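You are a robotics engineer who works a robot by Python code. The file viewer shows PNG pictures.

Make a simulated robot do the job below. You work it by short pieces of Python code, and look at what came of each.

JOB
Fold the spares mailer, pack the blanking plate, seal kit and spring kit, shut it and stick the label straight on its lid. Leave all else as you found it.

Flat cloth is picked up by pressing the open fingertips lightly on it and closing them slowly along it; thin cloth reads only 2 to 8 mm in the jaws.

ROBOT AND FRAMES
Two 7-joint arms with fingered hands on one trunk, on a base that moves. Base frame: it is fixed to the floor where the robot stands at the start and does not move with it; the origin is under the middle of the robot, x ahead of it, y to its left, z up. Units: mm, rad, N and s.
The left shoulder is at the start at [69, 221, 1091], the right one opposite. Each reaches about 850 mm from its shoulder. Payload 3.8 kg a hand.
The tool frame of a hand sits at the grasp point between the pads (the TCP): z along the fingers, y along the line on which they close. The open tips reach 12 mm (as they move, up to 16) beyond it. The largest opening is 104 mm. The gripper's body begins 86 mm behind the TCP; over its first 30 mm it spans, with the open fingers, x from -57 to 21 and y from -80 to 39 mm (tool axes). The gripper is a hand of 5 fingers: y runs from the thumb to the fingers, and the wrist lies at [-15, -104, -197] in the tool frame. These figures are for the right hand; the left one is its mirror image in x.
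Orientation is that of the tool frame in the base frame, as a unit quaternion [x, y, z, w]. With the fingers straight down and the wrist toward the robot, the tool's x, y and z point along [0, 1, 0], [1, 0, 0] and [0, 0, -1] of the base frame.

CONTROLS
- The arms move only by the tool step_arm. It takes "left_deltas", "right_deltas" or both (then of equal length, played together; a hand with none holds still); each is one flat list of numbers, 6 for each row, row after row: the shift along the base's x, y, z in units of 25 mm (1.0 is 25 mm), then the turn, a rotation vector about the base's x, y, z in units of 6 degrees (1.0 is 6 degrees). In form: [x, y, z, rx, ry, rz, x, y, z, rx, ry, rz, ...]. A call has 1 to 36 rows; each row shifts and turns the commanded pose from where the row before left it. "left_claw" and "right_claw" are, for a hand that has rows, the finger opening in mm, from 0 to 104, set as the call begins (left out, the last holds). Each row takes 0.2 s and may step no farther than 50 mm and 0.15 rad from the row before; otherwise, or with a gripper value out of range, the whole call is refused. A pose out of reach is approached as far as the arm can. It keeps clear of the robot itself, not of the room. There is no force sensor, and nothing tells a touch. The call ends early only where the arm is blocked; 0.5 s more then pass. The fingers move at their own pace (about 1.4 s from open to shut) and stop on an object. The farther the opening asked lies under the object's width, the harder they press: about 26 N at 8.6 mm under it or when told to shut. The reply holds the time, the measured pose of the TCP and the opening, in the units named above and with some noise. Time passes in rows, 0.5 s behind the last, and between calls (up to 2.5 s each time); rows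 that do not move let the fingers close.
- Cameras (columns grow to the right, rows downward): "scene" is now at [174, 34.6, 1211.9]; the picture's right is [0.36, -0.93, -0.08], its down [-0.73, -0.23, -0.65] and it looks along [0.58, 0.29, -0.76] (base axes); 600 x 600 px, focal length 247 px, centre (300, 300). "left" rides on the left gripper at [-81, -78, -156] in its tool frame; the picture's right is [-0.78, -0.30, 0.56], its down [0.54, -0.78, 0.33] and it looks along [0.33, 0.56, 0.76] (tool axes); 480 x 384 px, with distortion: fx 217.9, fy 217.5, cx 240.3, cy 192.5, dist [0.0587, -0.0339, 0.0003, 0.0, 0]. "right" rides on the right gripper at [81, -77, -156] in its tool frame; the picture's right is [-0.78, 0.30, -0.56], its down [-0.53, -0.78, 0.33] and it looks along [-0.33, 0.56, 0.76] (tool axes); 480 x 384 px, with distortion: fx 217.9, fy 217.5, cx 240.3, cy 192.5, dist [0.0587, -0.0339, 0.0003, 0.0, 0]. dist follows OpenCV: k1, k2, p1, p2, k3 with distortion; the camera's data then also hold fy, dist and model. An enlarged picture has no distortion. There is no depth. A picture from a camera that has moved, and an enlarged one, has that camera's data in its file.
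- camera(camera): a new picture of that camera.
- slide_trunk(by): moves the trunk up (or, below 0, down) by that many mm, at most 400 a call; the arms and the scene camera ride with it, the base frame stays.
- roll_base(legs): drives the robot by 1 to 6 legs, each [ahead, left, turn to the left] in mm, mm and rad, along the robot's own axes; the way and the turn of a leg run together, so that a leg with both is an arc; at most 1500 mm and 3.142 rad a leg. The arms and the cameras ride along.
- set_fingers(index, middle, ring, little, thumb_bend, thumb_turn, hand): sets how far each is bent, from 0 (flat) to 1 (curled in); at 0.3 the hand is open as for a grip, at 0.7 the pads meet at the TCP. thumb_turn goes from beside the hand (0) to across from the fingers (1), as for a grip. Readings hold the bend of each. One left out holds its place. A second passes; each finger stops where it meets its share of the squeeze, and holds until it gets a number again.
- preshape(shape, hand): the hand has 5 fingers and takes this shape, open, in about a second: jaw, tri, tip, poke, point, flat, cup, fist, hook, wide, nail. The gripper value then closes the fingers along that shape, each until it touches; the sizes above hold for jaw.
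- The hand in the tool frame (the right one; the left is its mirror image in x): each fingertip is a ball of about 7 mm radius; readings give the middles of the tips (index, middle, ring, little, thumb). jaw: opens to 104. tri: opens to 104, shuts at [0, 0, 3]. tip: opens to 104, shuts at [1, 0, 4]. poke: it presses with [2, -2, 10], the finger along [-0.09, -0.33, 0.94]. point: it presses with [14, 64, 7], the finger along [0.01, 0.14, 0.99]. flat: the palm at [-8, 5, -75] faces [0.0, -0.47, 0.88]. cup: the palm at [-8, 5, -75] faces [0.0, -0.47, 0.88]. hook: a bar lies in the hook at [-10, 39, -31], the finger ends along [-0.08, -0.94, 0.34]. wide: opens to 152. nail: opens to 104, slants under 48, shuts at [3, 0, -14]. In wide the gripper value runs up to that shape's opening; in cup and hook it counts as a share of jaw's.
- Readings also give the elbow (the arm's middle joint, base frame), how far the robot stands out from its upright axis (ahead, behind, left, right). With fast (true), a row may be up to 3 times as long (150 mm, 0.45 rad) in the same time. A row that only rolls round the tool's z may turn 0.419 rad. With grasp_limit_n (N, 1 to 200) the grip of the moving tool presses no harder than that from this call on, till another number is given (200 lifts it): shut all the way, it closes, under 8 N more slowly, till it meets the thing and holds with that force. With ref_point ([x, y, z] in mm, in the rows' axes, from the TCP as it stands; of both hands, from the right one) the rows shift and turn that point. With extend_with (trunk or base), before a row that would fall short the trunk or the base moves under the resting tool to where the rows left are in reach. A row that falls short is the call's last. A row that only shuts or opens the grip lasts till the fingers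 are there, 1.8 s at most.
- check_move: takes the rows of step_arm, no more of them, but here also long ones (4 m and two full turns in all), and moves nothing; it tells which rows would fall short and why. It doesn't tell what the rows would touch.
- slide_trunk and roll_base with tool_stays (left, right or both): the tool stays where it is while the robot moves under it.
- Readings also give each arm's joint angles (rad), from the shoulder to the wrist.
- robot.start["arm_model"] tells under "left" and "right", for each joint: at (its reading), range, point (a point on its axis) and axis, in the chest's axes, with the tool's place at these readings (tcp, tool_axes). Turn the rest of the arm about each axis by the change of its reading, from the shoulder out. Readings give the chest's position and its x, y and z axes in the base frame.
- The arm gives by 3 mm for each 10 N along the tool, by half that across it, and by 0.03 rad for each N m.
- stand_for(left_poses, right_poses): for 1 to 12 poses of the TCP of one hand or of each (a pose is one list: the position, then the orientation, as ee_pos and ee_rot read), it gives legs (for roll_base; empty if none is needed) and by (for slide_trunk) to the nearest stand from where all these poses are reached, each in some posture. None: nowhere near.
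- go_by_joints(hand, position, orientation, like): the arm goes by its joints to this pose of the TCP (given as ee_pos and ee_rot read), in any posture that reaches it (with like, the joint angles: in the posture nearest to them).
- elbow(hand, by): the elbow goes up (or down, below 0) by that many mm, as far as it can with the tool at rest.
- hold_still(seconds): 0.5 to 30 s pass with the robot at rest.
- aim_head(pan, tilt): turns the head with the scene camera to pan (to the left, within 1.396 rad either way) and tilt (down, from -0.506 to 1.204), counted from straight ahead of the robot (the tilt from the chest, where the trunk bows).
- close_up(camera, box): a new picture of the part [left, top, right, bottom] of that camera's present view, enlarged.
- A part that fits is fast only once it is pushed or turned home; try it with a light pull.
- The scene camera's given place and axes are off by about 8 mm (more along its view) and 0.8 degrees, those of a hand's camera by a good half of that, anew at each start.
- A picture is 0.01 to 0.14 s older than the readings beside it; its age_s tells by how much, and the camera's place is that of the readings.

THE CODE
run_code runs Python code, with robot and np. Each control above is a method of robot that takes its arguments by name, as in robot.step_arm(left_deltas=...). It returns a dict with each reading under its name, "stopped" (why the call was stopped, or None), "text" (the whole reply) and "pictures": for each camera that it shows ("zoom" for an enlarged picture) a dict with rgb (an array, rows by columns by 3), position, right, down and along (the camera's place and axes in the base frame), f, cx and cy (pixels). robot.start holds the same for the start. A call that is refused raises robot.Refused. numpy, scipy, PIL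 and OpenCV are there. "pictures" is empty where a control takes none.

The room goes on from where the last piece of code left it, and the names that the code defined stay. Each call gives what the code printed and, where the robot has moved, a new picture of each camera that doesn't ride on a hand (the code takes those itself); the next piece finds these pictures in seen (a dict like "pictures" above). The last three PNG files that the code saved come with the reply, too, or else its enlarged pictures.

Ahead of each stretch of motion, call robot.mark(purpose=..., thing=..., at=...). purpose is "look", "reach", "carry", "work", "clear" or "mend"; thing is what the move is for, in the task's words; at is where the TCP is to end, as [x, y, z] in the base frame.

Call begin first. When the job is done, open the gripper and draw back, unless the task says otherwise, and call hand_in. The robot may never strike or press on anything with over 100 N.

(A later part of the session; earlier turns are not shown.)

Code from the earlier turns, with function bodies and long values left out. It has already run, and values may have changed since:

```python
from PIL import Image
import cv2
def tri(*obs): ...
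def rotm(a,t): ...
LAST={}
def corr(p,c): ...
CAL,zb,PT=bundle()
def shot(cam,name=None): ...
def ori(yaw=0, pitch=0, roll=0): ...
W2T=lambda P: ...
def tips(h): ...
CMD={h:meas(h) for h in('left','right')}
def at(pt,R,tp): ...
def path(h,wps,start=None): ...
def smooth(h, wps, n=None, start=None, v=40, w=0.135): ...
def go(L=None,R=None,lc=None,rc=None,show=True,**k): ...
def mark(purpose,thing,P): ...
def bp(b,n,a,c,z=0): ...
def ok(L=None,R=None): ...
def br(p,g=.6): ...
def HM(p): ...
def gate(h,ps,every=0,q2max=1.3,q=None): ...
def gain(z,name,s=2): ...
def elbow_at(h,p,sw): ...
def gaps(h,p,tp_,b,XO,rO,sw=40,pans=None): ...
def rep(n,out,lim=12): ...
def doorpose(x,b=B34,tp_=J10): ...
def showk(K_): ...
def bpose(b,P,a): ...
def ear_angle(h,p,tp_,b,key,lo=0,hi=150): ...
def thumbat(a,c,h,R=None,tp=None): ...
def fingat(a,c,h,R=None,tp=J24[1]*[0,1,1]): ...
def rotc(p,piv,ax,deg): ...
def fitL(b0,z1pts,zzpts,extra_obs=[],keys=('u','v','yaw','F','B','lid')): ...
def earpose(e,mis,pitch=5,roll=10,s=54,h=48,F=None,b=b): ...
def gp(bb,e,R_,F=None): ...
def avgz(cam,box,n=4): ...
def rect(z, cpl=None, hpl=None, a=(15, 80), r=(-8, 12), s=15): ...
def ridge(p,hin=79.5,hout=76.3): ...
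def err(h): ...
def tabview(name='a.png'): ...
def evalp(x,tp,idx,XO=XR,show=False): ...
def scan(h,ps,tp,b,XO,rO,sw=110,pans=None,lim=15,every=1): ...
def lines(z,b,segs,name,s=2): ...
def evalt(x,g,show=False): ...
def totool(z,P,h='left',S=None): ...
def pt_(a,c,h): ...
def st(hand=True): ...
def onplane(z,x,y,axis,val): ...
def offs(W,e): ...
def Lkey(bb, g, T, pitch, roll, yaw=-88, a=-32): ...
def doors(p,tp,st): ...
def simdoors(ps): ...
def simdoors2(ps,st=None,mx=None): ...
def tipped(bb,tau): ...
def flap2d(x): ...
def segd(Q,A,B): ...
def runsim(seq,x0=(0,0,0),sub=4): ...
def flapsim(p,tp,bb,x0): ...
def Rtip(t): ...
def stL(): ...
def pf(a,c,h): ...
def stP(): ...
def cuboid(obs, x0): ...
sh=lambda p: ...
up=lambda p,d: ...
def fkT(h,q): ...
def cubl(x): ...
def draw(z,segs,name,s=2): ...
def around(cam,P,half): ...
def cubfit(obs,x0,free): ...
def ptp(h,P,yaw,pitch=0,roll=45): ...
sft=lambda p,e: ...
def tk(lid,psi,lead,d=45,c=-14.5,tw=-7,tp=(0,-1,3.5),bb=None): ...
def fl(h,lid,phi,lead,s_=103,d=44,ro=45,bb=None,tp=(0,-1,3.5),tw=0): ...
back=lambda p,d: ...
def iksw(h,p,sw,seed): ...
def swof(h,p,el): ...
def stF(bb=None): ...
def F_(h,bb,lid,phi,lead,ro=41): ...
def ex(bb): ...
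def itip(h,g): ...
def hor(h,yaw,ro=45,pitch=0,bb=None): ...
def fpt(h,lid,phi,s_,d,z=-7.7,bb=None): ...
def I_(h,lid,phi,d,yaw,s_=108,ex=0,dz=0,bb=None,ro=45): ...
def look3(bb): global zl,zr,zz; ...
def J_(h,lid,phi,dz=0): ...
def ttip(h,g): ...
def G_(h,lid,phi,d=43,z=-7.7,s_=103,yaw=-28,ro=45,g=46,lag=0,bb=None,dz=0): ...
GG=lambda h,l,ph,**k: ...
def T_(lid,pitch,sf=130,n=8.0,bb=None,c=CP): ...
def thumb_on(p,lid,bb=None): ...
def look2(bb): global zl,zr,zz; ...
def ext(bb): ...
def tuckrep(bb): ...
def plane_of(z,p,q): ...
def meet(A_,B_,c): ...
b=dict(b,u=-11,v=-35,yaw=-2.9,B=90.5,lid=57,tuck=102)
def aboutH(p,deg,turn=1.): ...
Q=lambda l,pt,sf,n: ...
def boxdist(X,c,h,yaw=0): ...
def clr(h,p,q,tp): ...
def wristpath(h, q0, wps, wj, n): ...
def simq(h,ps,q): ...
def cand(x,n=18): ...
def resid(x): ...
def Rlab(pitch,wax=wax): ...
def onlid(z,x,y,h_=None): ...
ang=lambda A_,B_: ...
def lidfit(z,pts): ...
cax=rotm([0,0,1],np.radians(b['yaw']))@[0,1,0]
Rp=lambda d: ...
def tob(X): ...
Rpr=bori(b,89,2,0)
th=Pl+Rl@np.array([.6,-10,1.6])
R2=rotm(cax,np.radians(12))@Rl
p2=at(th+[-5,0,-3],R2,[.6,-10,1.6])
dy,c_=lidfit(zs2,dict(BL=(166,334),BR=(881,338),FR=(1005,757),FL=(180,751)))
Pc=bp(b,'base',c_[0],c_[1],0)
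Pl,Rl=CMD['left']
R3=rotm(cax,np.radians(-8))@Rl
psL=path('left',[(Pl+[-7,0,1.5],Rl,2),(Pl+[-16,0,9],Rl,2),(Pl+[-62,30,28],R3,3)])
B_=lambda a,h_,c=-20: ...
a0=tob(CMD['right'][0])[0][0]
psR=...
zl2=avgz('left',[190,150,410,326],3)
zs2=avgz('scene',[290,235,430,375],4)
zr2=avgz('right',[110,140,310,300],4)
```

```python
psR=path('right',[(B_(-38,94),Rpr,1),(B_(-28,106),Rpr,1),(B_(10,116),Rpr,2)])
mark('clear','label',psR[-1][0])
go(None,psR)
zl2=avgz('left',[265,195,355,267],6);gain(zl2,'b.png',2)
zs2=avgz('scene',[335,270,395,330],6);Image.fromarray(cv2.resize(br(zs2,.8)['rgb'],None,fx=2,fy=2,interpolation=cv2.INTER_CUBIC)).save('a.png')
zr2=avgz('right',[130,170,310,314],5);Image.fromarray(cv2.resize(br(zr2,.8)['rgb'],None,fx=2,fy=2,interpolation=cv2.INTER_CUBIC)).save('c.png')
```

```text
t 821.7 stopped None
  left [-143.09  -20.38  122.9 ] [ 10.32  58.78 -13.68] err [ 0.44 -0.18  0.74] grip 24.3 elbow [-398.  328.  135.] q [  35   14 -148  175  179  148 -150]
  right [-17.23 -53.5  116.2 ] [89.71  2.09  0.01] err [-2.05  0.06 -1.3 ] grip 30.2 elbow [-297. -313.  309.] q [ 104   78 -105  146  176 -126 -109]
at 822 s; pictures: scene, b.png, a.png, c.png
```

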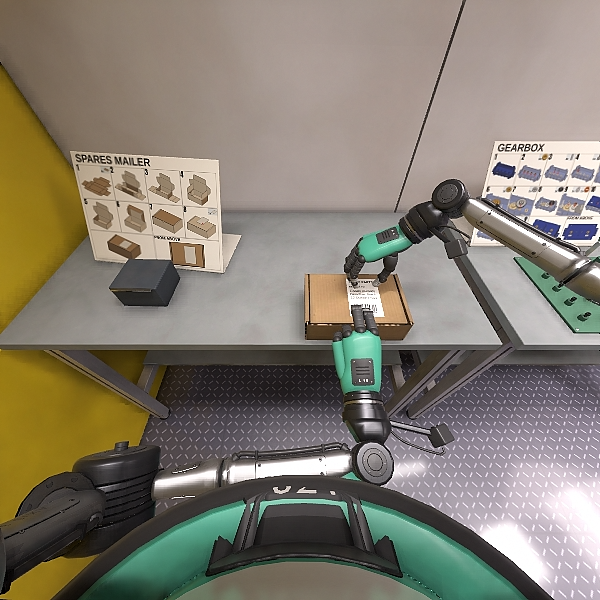

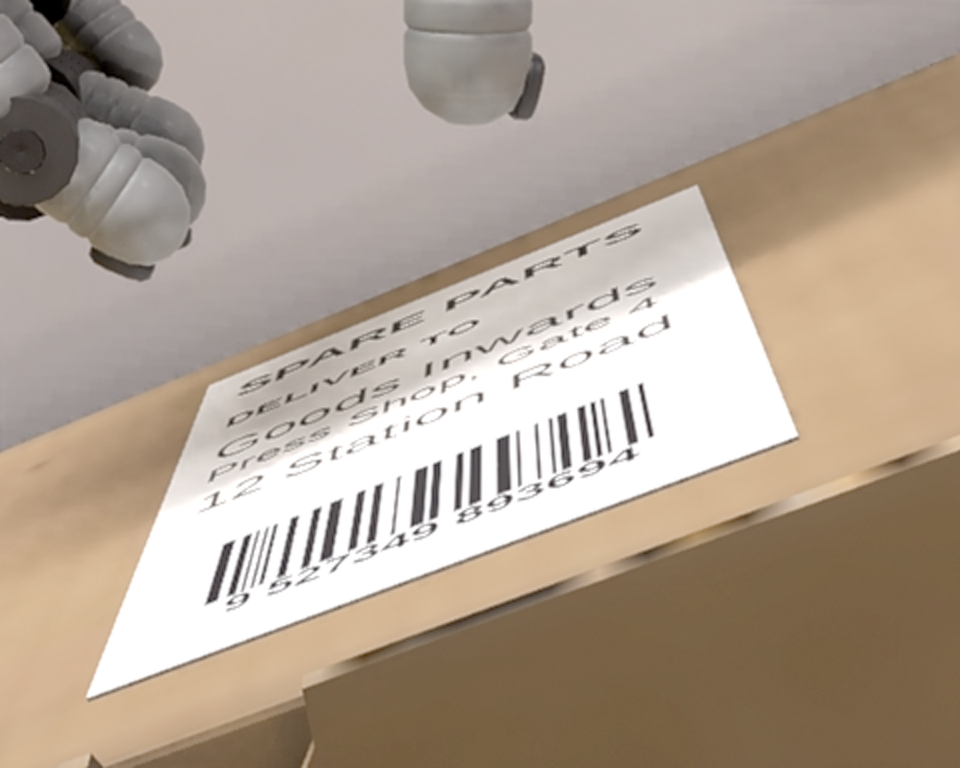

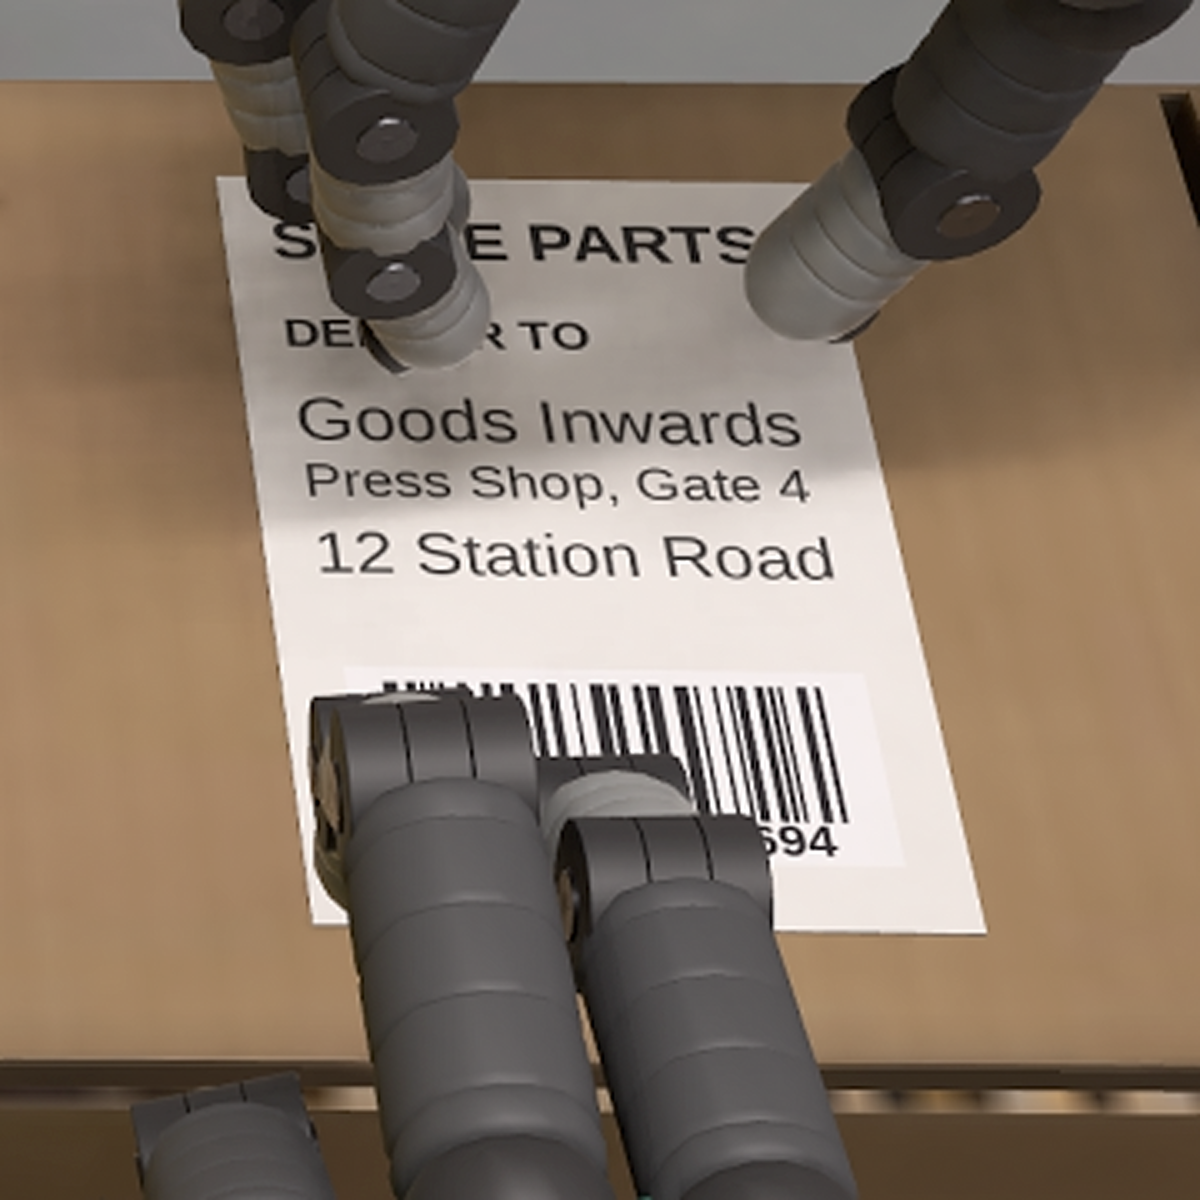

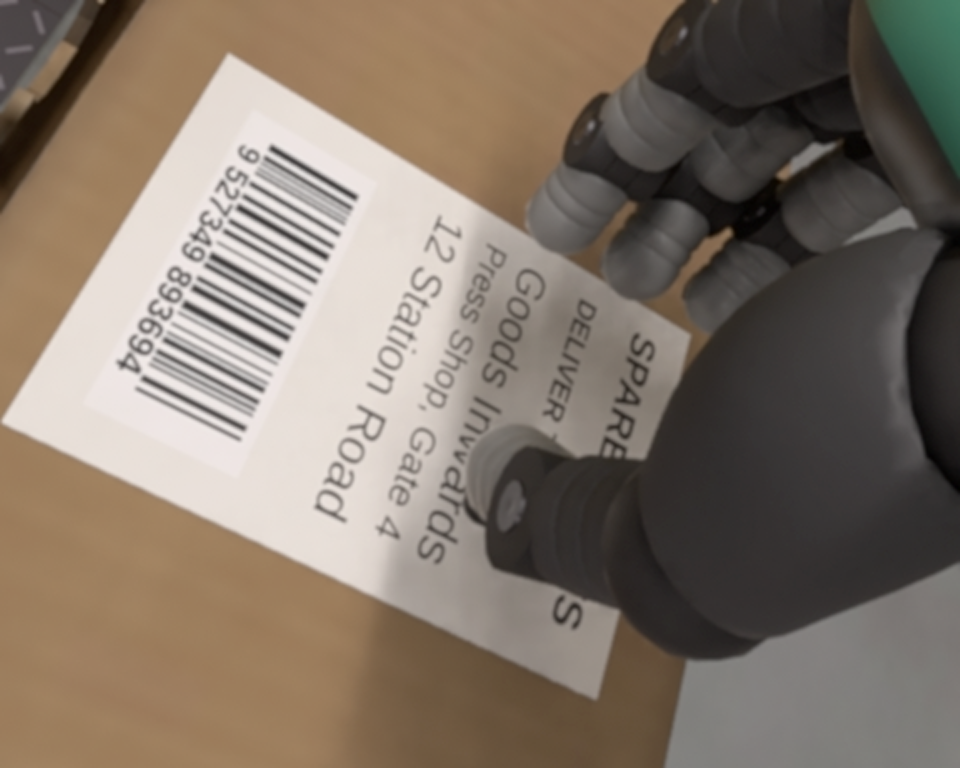

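```python
from scipy.ndimage import map_coordinates
def edgeprof(z,A_,B_,n=24,w=5):
    im=z['rgb'].astype(float);sat=(im[...,2]+1)/(im[...,0]+1)
    A_=np.array(A_)/2;B_=np.array(B_)/2;d=(B_-A_)/np.linalg.norm(B_-A_);nn=np.array([-d[1],d[0]]);out=[];ts=np.linspace(.05,.95,n);s=np.linspace(-w,w,81)
    for t in ts:
        pr=np.mean([map_coordinates(sat,((A_+(B_-A_)*t+d*k)[:,None]+nn[:,None]*s-.5)[::-1],order=1) for k in(-2,-1,0,1,2)],0)
        g=np.abs(np.gradient(pr));g=np.where(g>g.max()*.4,g,0);out.append((g*s).sum()/g.sum())
    out=np.array(out);r=out-np.polyval(np.polyfit(ts,out,1),ts);return r*2
for n,(A_,B_) in {'far':((210,383),(697,186)),'right':((697,186),(797,437)),'near':((88,697),(797,437)),'left':((210,383),(88,697))}.items():
    print(n,edgeprof(zl2,A_,B_).round(1))
for n,ob in {'fl':[(zl2,210,383),(zs2,217,177)],'fr':[(zl2,697,186),(zr2,597,699)],'nr':[(zl2,797,436),(zs2,986,932),(zr2,2,422)],'nl':[(zl2,88,696),(zs2,313,924),(zr2,229,52)]}.items():
    X,e=tri(*[(p,x/2,y/2) for p,x,y in ob]);print(n,tob(W2T(X))[0].round(1),e)
```

```text
far [ 0.  -0.   0.1  0.   0.1  0.   0.  -0.  -0.  -0.  -0.  -0.1 -0.  -0.1 -0.1  0.   0.1  0.   0.   0.  -0.1  0.1  0.1 -0. ]
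right [-0.1 -0.  -0.  -0.  -0.   0.1  0.  -0.1  0.   0.  -0.   0.   0.   0.   0.2 -0.  -0.   0.  -0.  -0.   0.   0.  -0.1 -0. ]
near [ 0.1  0.  -0.  -0.1  0.   0.1 -0.  -0.   0.1  0.1 -0.1 -0.  -0.  -0.1 -0.2 -0.   0.   0.1  0.  -0.1 -0.1  0.   0.1  0.2]
left [-0.2  0.1 -0.  -0.2 -0.1  0.1  0.1 -0.1  0.   0.1  0.1 -0.  -0.1  0.1  0.1  0.1  0.   0.1  0.1 -0.2 -0.1  0.1 -0.  -0.2]
fl [57.  16.4 75.6] [0.8, 0.8]
fr [ 58.4 -59.4  74.2] [0.6, 0.6]
nr [-57.2 -58.9  71.4] [0.9, 0.7, 0.3]
nl [-57.   17.5  71.9] [0.9, 0.9, 0.2]
at 822 s; pictures: none, as the robot has not moved
```

```python
psL=smooth('left',[(np.array([-172,60,160.]),ori(-5,55,-8)),(np.array([-185,230,200.]),ori(-12,48,-10))],n=11)
psR=smooth('right',[(np.array([-30,-110,175.]),ori(78,6,0)),(np.array([-130,-230,225.]),ori(50,15,0))],n=11)
gate('left',psL,5,1.8);gate('right',psR,5,1.8);ok(psL,psR)
mark('clear','spares mailer',psR[-1][0])
go(psL,psR,lc=90,rc=90)
zs2=avgz('scene',[290,235,430,375],5);Image.fromarray(cv2.resize(br(zs2,.8)['rgb'],None,fx=2,fy=2,interpolation=cv2.INTER_CUBIC)).save('a.png')
zl2=shot('left');gain(zl2,'b.png',2);zr2=shot('right');gain(zr2,'c.png',2)
```

```text
0 [  35.   25. -148.  190.  182.  145. -155.] elbow [-401.  361.  141.] wd [410.]
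   5 [  37.   81. -145.  244.  201.  128. -157.] elbow [-417.  508.  207.] wd [270.]
   10 [  40.  161. -134.  251.  204.   98. -104.] elbow [-480.  609.  403.] wd [199.]
left end q [  40.  161. -134.  251.  204.   98. -104.] bad [(7, np.float64(0.13), np.float64(1.08), np.float64(0.14)), (8, np.float64(0.25), np.float64(1.25), np.float64(0.17)), (9, np.float64(0.34), np.float64(1.43), np.float64(0.18)), (10, np.float64(0.39), np.float64(1.61), np.float64(0.18))]
   0 [ 104.   84. -102.  150.  179. -126. -105.] elbow [-306. -327.  314.] wd [495.]
   5 [  91.  124.  -87.  178.  196. -108.  -88.] elbow [-392. -395.  357.] wd [437.]
   10 [  79.  189.  -97.  210.  251.  -65. -112.] elbow [-528. -411.  478.] wd [361.]
right end q [  79.  189.  -97.  210.  251.  -65. -112.] bad [(10, np.float64(0.0), np.float64(1.89), np.float64(0.15))]
check 11 rows: left hand would fall short: row 8, 9, 10, 11 (row 8: joint 4 at its end (1 is at the shoulder); short by 26.0 mm and 0.035 rad; the last pose is in reach with the trunk moved by 100.0 mm; with extend_with the robot looks for a place from which the rows are in reach)
left fingertips at the last pose, as now bent (base frame): [[439.0, 117.0, 1071.0], [439.0, 134.0, 1069.0], [364.0, 151.0, 1087.0], [359.0, 162.0, 1089.0], [411.0, 120.0, 1044.0]]
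right fingertips at the last pose, as now bent (base frame): [[618.0, -274.0, 1075.0], [634.0, -280.0, 1076.0], [648.0, -287.0, 1079.0], [663.0, -293.0, 1092.0], [608.0, -317.0, 1065.0]]
Traceback (most recent call last):
  File "code620", line 3, in <module>
    gate('left',psL,5,1.8);gate('right',psR,5,1.8);ok(psL,psR)
                                                   ~~^^^^^^^^^
  File "code107", line 4, in ok
    if 'every row is in reach' not in r['text']: raise RuntimeError('not in reach')
                                                 ^^^^^^^^^^^^^^^^^^^^^^^^^^^^^^^^^^
RuntimeError: not in reach
at 822 s; pictures: scene
```

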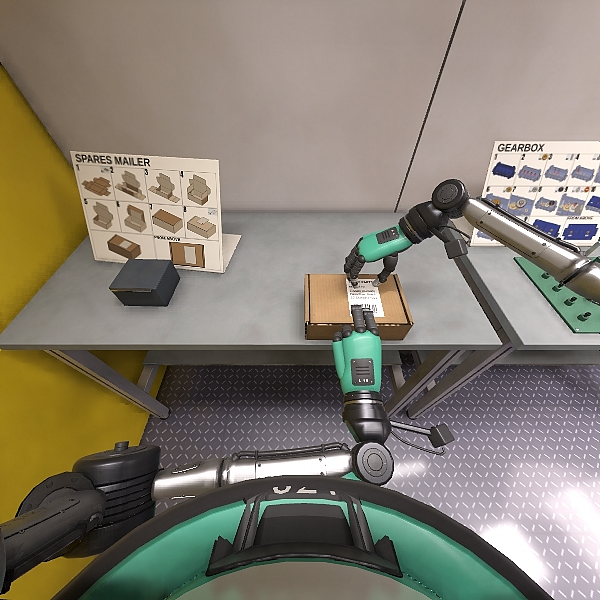

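```python
psL=smooth('left',[(np.array([-140,70,150.]),ori(3,59,-8)),(np.array([-85,250,165.]),ori(-5,58,-5))],n=10)
psR=smooth('right',[(np.array([-22,-105,170.]),ori(82,4,0)),(np.array([-60,-245,215.]),ori(68,8,0))],n=10)
qL,bL=gate('left',psL,5,1.8);qR,bR=gate('right',psR,5,1.8);ok(psL,psR);assert not bL and not bR
mark('clear','spares mailer',psR[-1][0])
go(psL,psR,lc=90,rc=90)
zs2=avgz('scene',[290,235,430,375],5);Image.fromarray(cv2.resize(br(zs2,.8)['rgb'],None,fx=2,fy=2,interpolation=cv2.INTER_CUBIC)).save('a.png')
zl2=shot('left');gain(zl2,'b.png',2);zr2=shot('right');gain(zr2,'c.png',2)
```

```text
0 [  36.   25. -147.  187.  181.  146. -153.] elbow [-399.  360.  141.] wd [416.]
   5 [  38.   79. -139.  228.  193.  132. -146.] elbow [-410.  503.  205.] wd [316.]
   9 [  45.  121. -129.  232.  201.  110. -113.] elbow [-432.  579.  300.] wd [304.]
left end q [  45.  121. -129.  232.  201.  110. -113.] bad []
   0 [ 105.   83. -102.  149.  179. -127. -106.] elbow [-303. -325.  315.] wd [497.]
   5 [ 101.  112.  -90.  162.  193. -126. -100.] elbow [-361. -378.  347.] wd [472.]
   9 [  90.  138.  -82.  163.  213. -121. -110.] elbow [-422. -408.  381.] wd [468.]
right end q [  90.  138.  -82.  163.  213. -121. -110.] bad []
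check 10 rows: every row is in reach
left fingertips at the last pose, as now bent (base frame): [[524.0, 171.0, 1040.0], [521.0, 188.0, 1039.0], [442.0, 189.0, 1044.0], [435.0, 199.0, 1047.0], [500.0, 171.0, 1008.0]]
right fingertips at the last pose, as now bent (base frame): [[682.0, -266.0, 1063.0], [699.0, -267.0, 1063.0], [715.0, -268.0, 1067.0], [731.0, -268.0, 1079.0], [685.0, -311.0, 1058.0]]
t 824.1 stopped None
  left [-84.98 249.56 166.1 ] [-5.32 58.   -4.77] err [ 0.02 -0.44  1.1 ] grip 93.2 elbow [-436.  580.  298.] q [  43  121 -127  233  201  109 -114]
  right [ -60.88 -246.16  214.4 ] [67.76  8.15 -0.22] err [-0.88 -1.16 -0.6 ] grip 90.1 elbow [-426. -411.  378.] q [  86  138  -78  164  213 -121 -109]
at 824 s; pictures: scene, a.png, b.png, c.png
```

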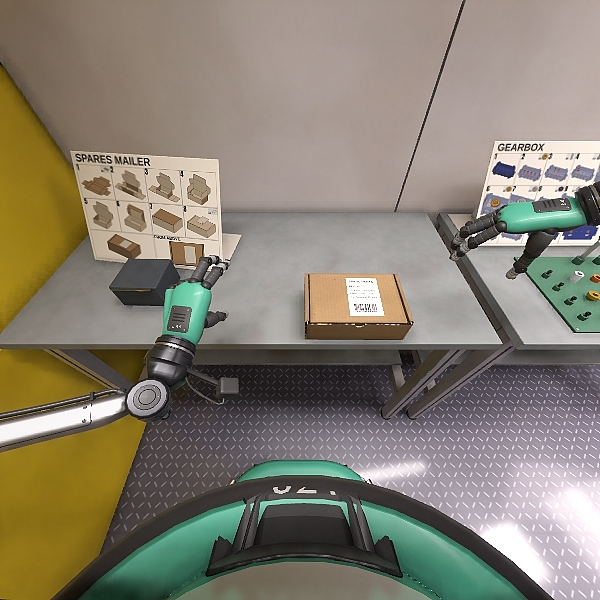

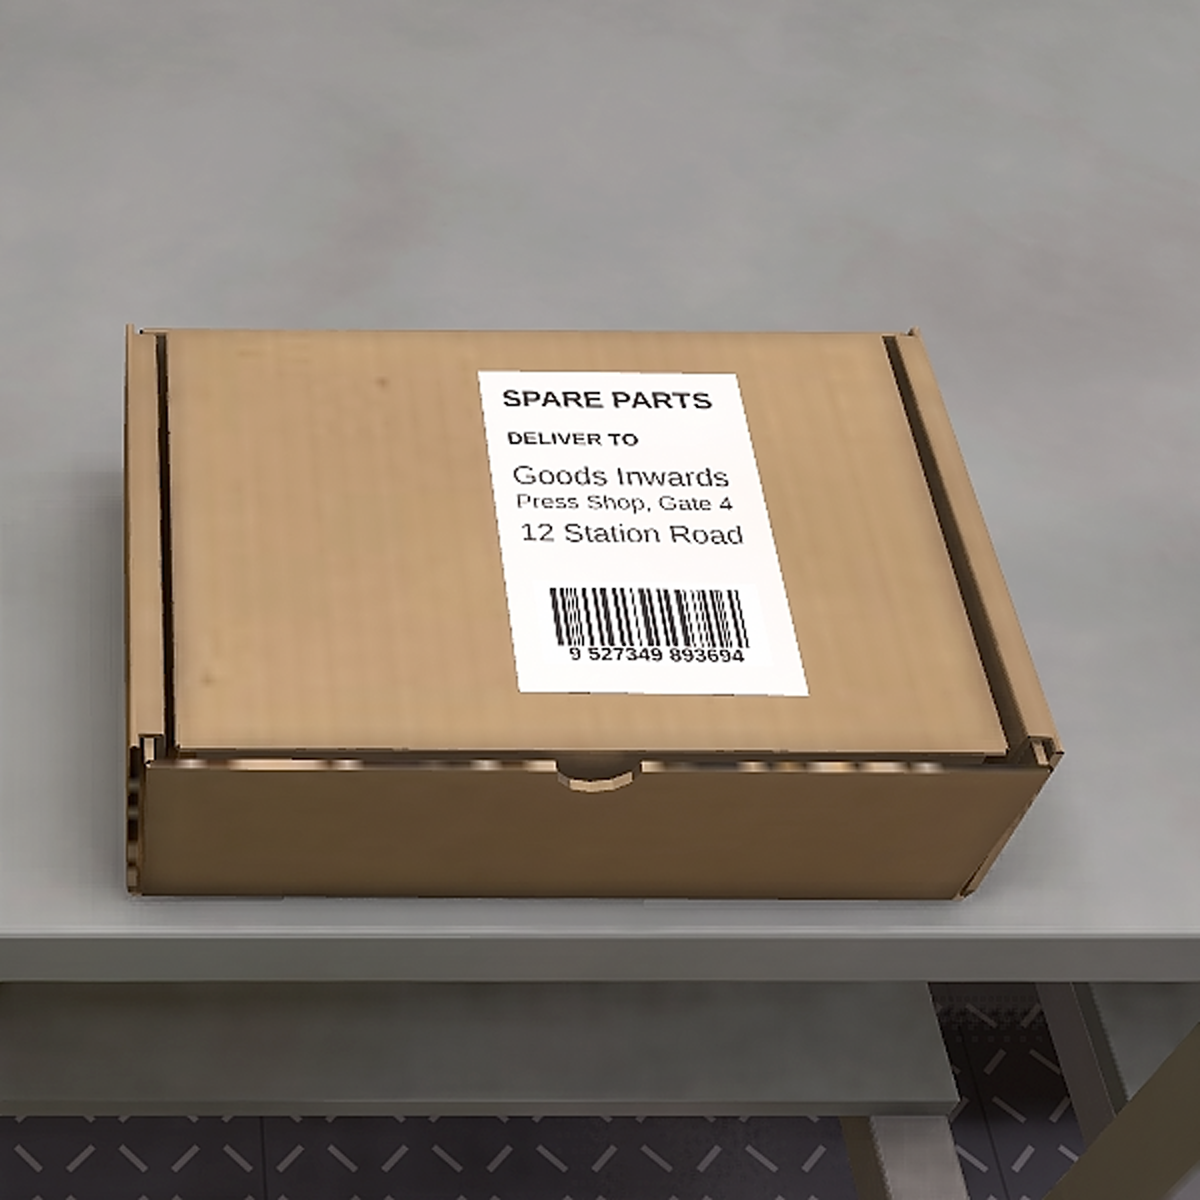

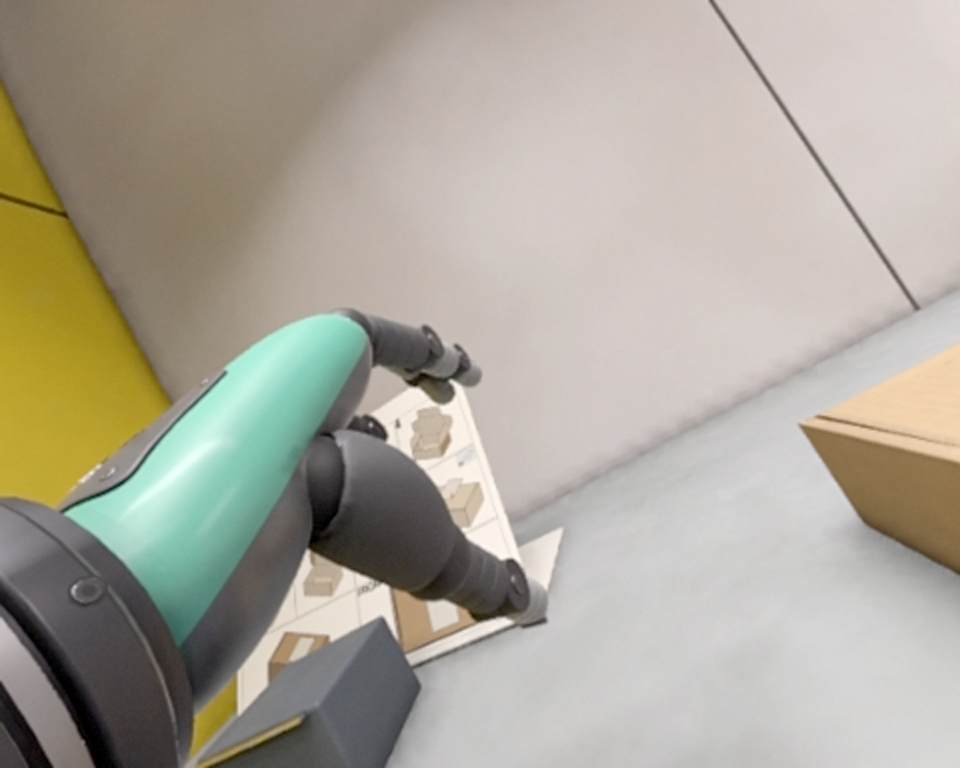

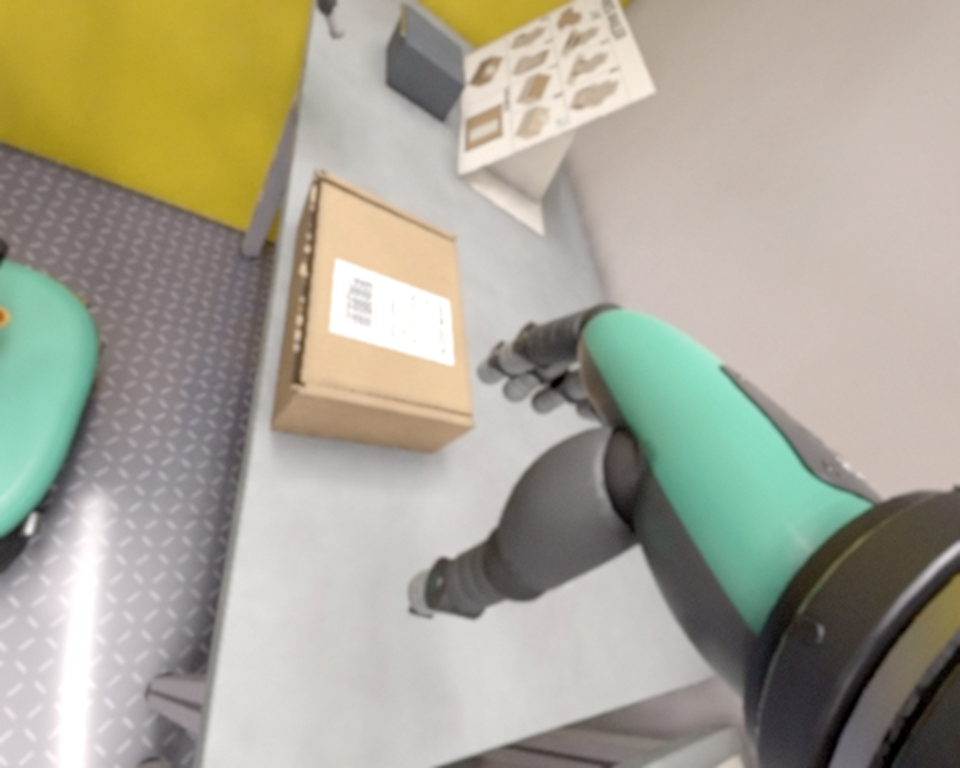

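```python
p0=corr(robot.start['pictures']['scene'],CAL['scene']);zn=shot('scene')
segs=[((-113,-390,0),(-113,800,0)),((-113,-390,0),(500,-390,0)),((133,330,0),(160,700,0))]
c_=np.array([57.5,516.8]);cs=[c_+np.array([sx*54,sy*59.4]) for sx,sy in[(1,1),(1,-1),(-1,-1),(-1,1)]]
segs+=[((*cs[i],73),(*cs[(i+1)%4],73)) for i in range(4)]
draw(p0,[(np.array(a,float),np.array(b_,float)) for a,b_ in segs],'a.png');draw(zn,[(np.array(a,float),np.array(b_,float)) for a,b_ in segs],'b.png')
L4={n:onlid(zs2,*p) for n,p in dict(BL=(166,331),BR=(883,335),FR=(1006,753),FL=(180,747),fl=(477,371),fr=(738,374),nr=(808,696),nl=(519,692)).items()}
A_=lambda a,c:np.degrees(np.arctan2(*(L4[c]-L4[a])[1::-1]))
print('lid yaw',np.mean([A_('BR','BL')-90,A_('FR','FL')-90,A_('FL','BL'),A_('FR','BR')]).round(2),'label yaw',np.mean([A_('fr','fl')-90,A_('nr','nl')-90,A_('nl','fl'),A_('nr','fr')]).round(2))
```

```text
lid yaw -0.03 label yaw -0.68
at 824 s; pictures: a.png, b.png
```

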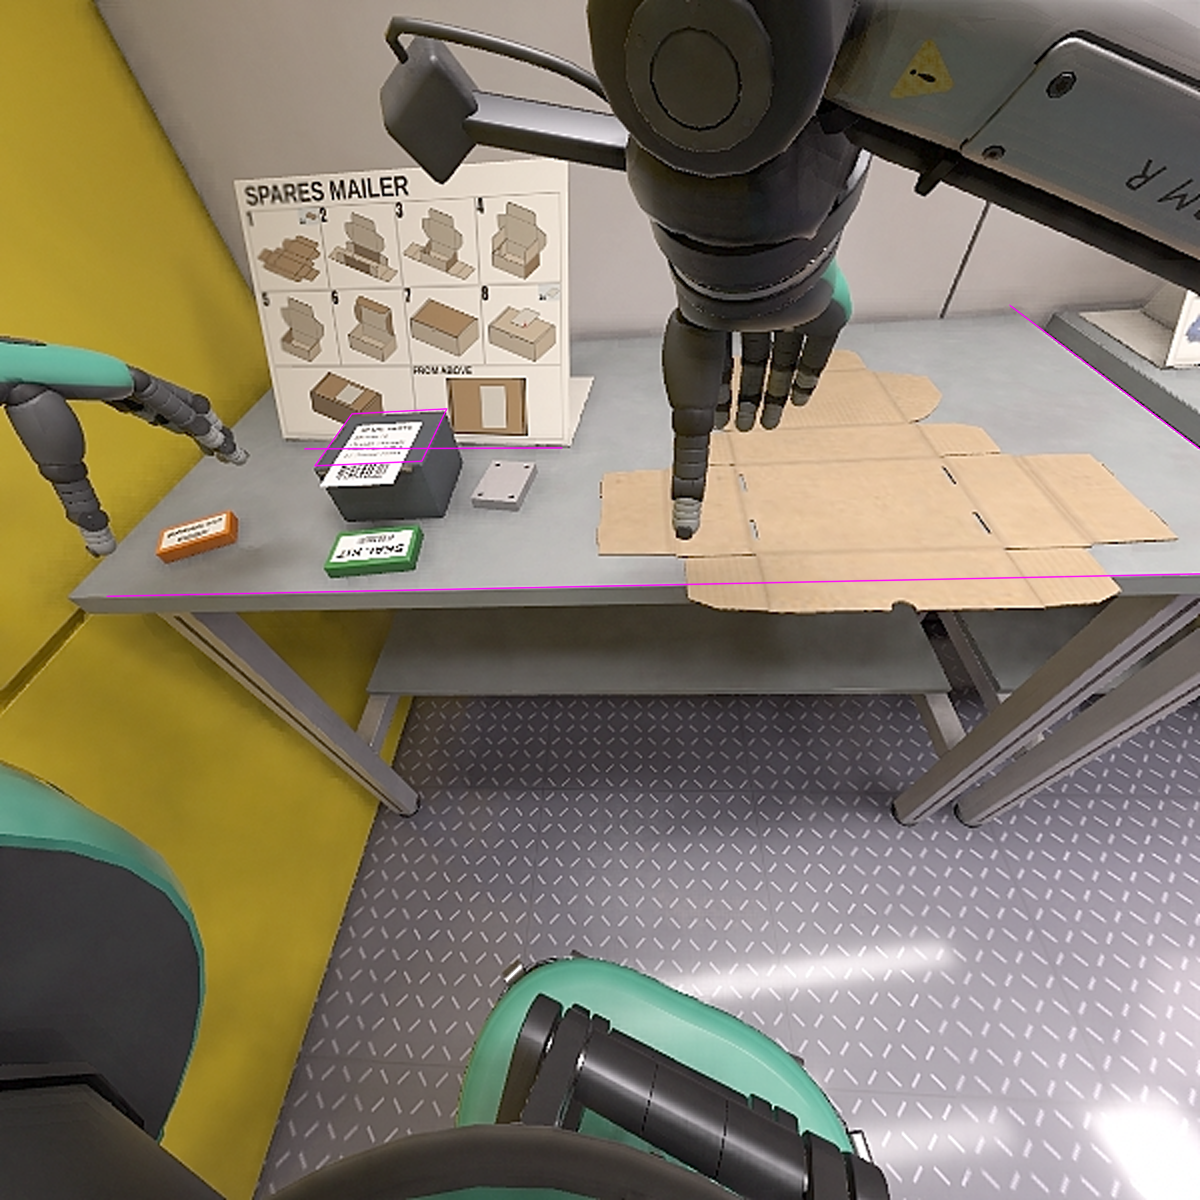

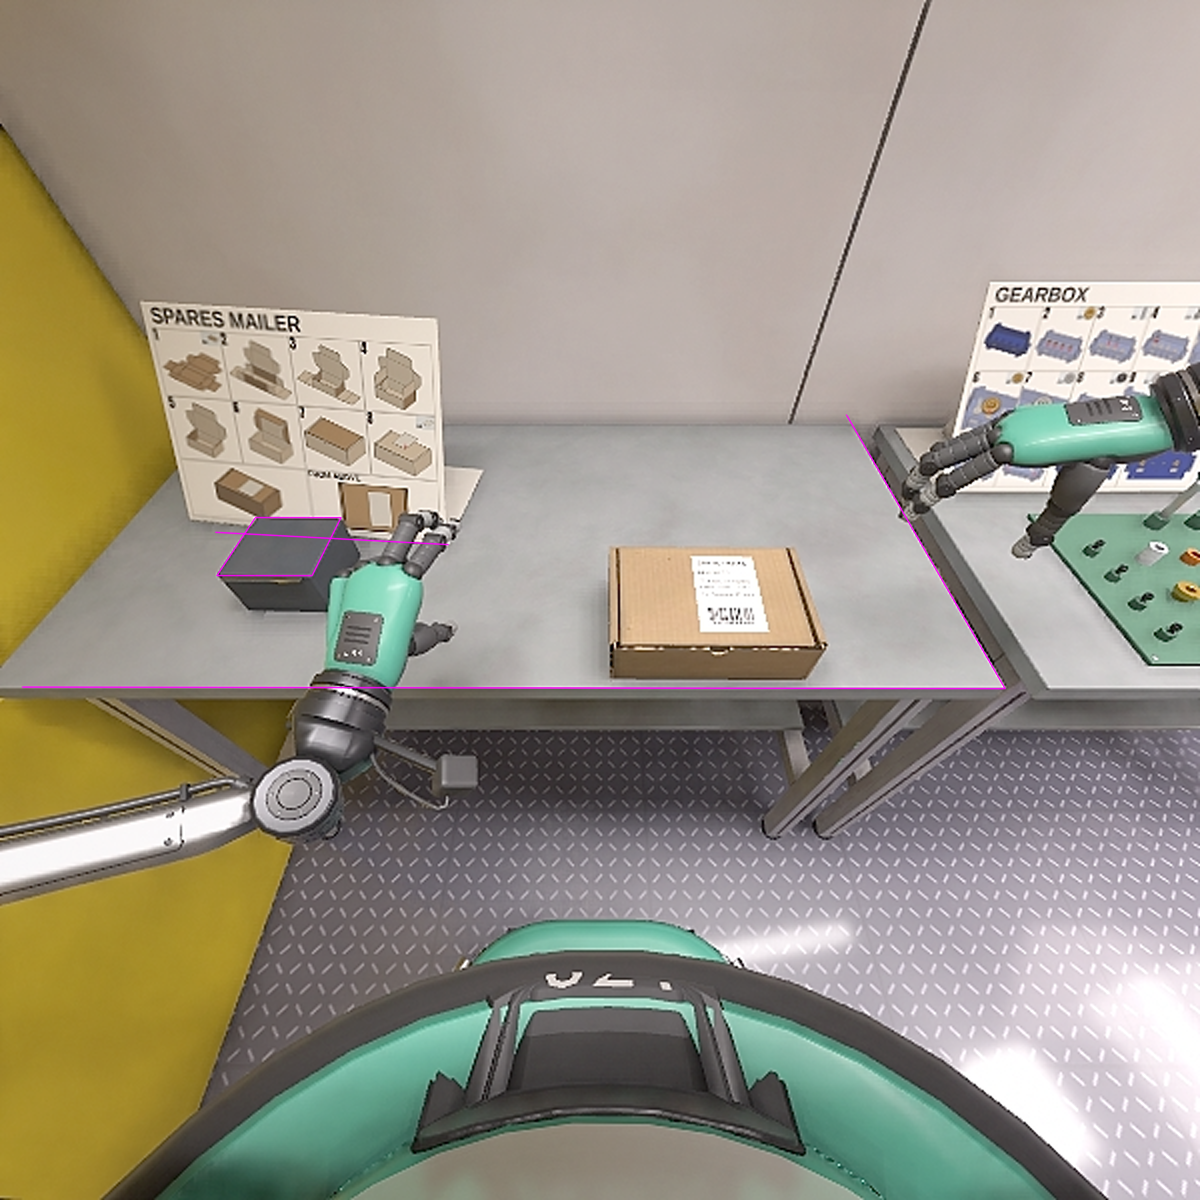

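Request:
hand_in()

```text
Handed in.
```

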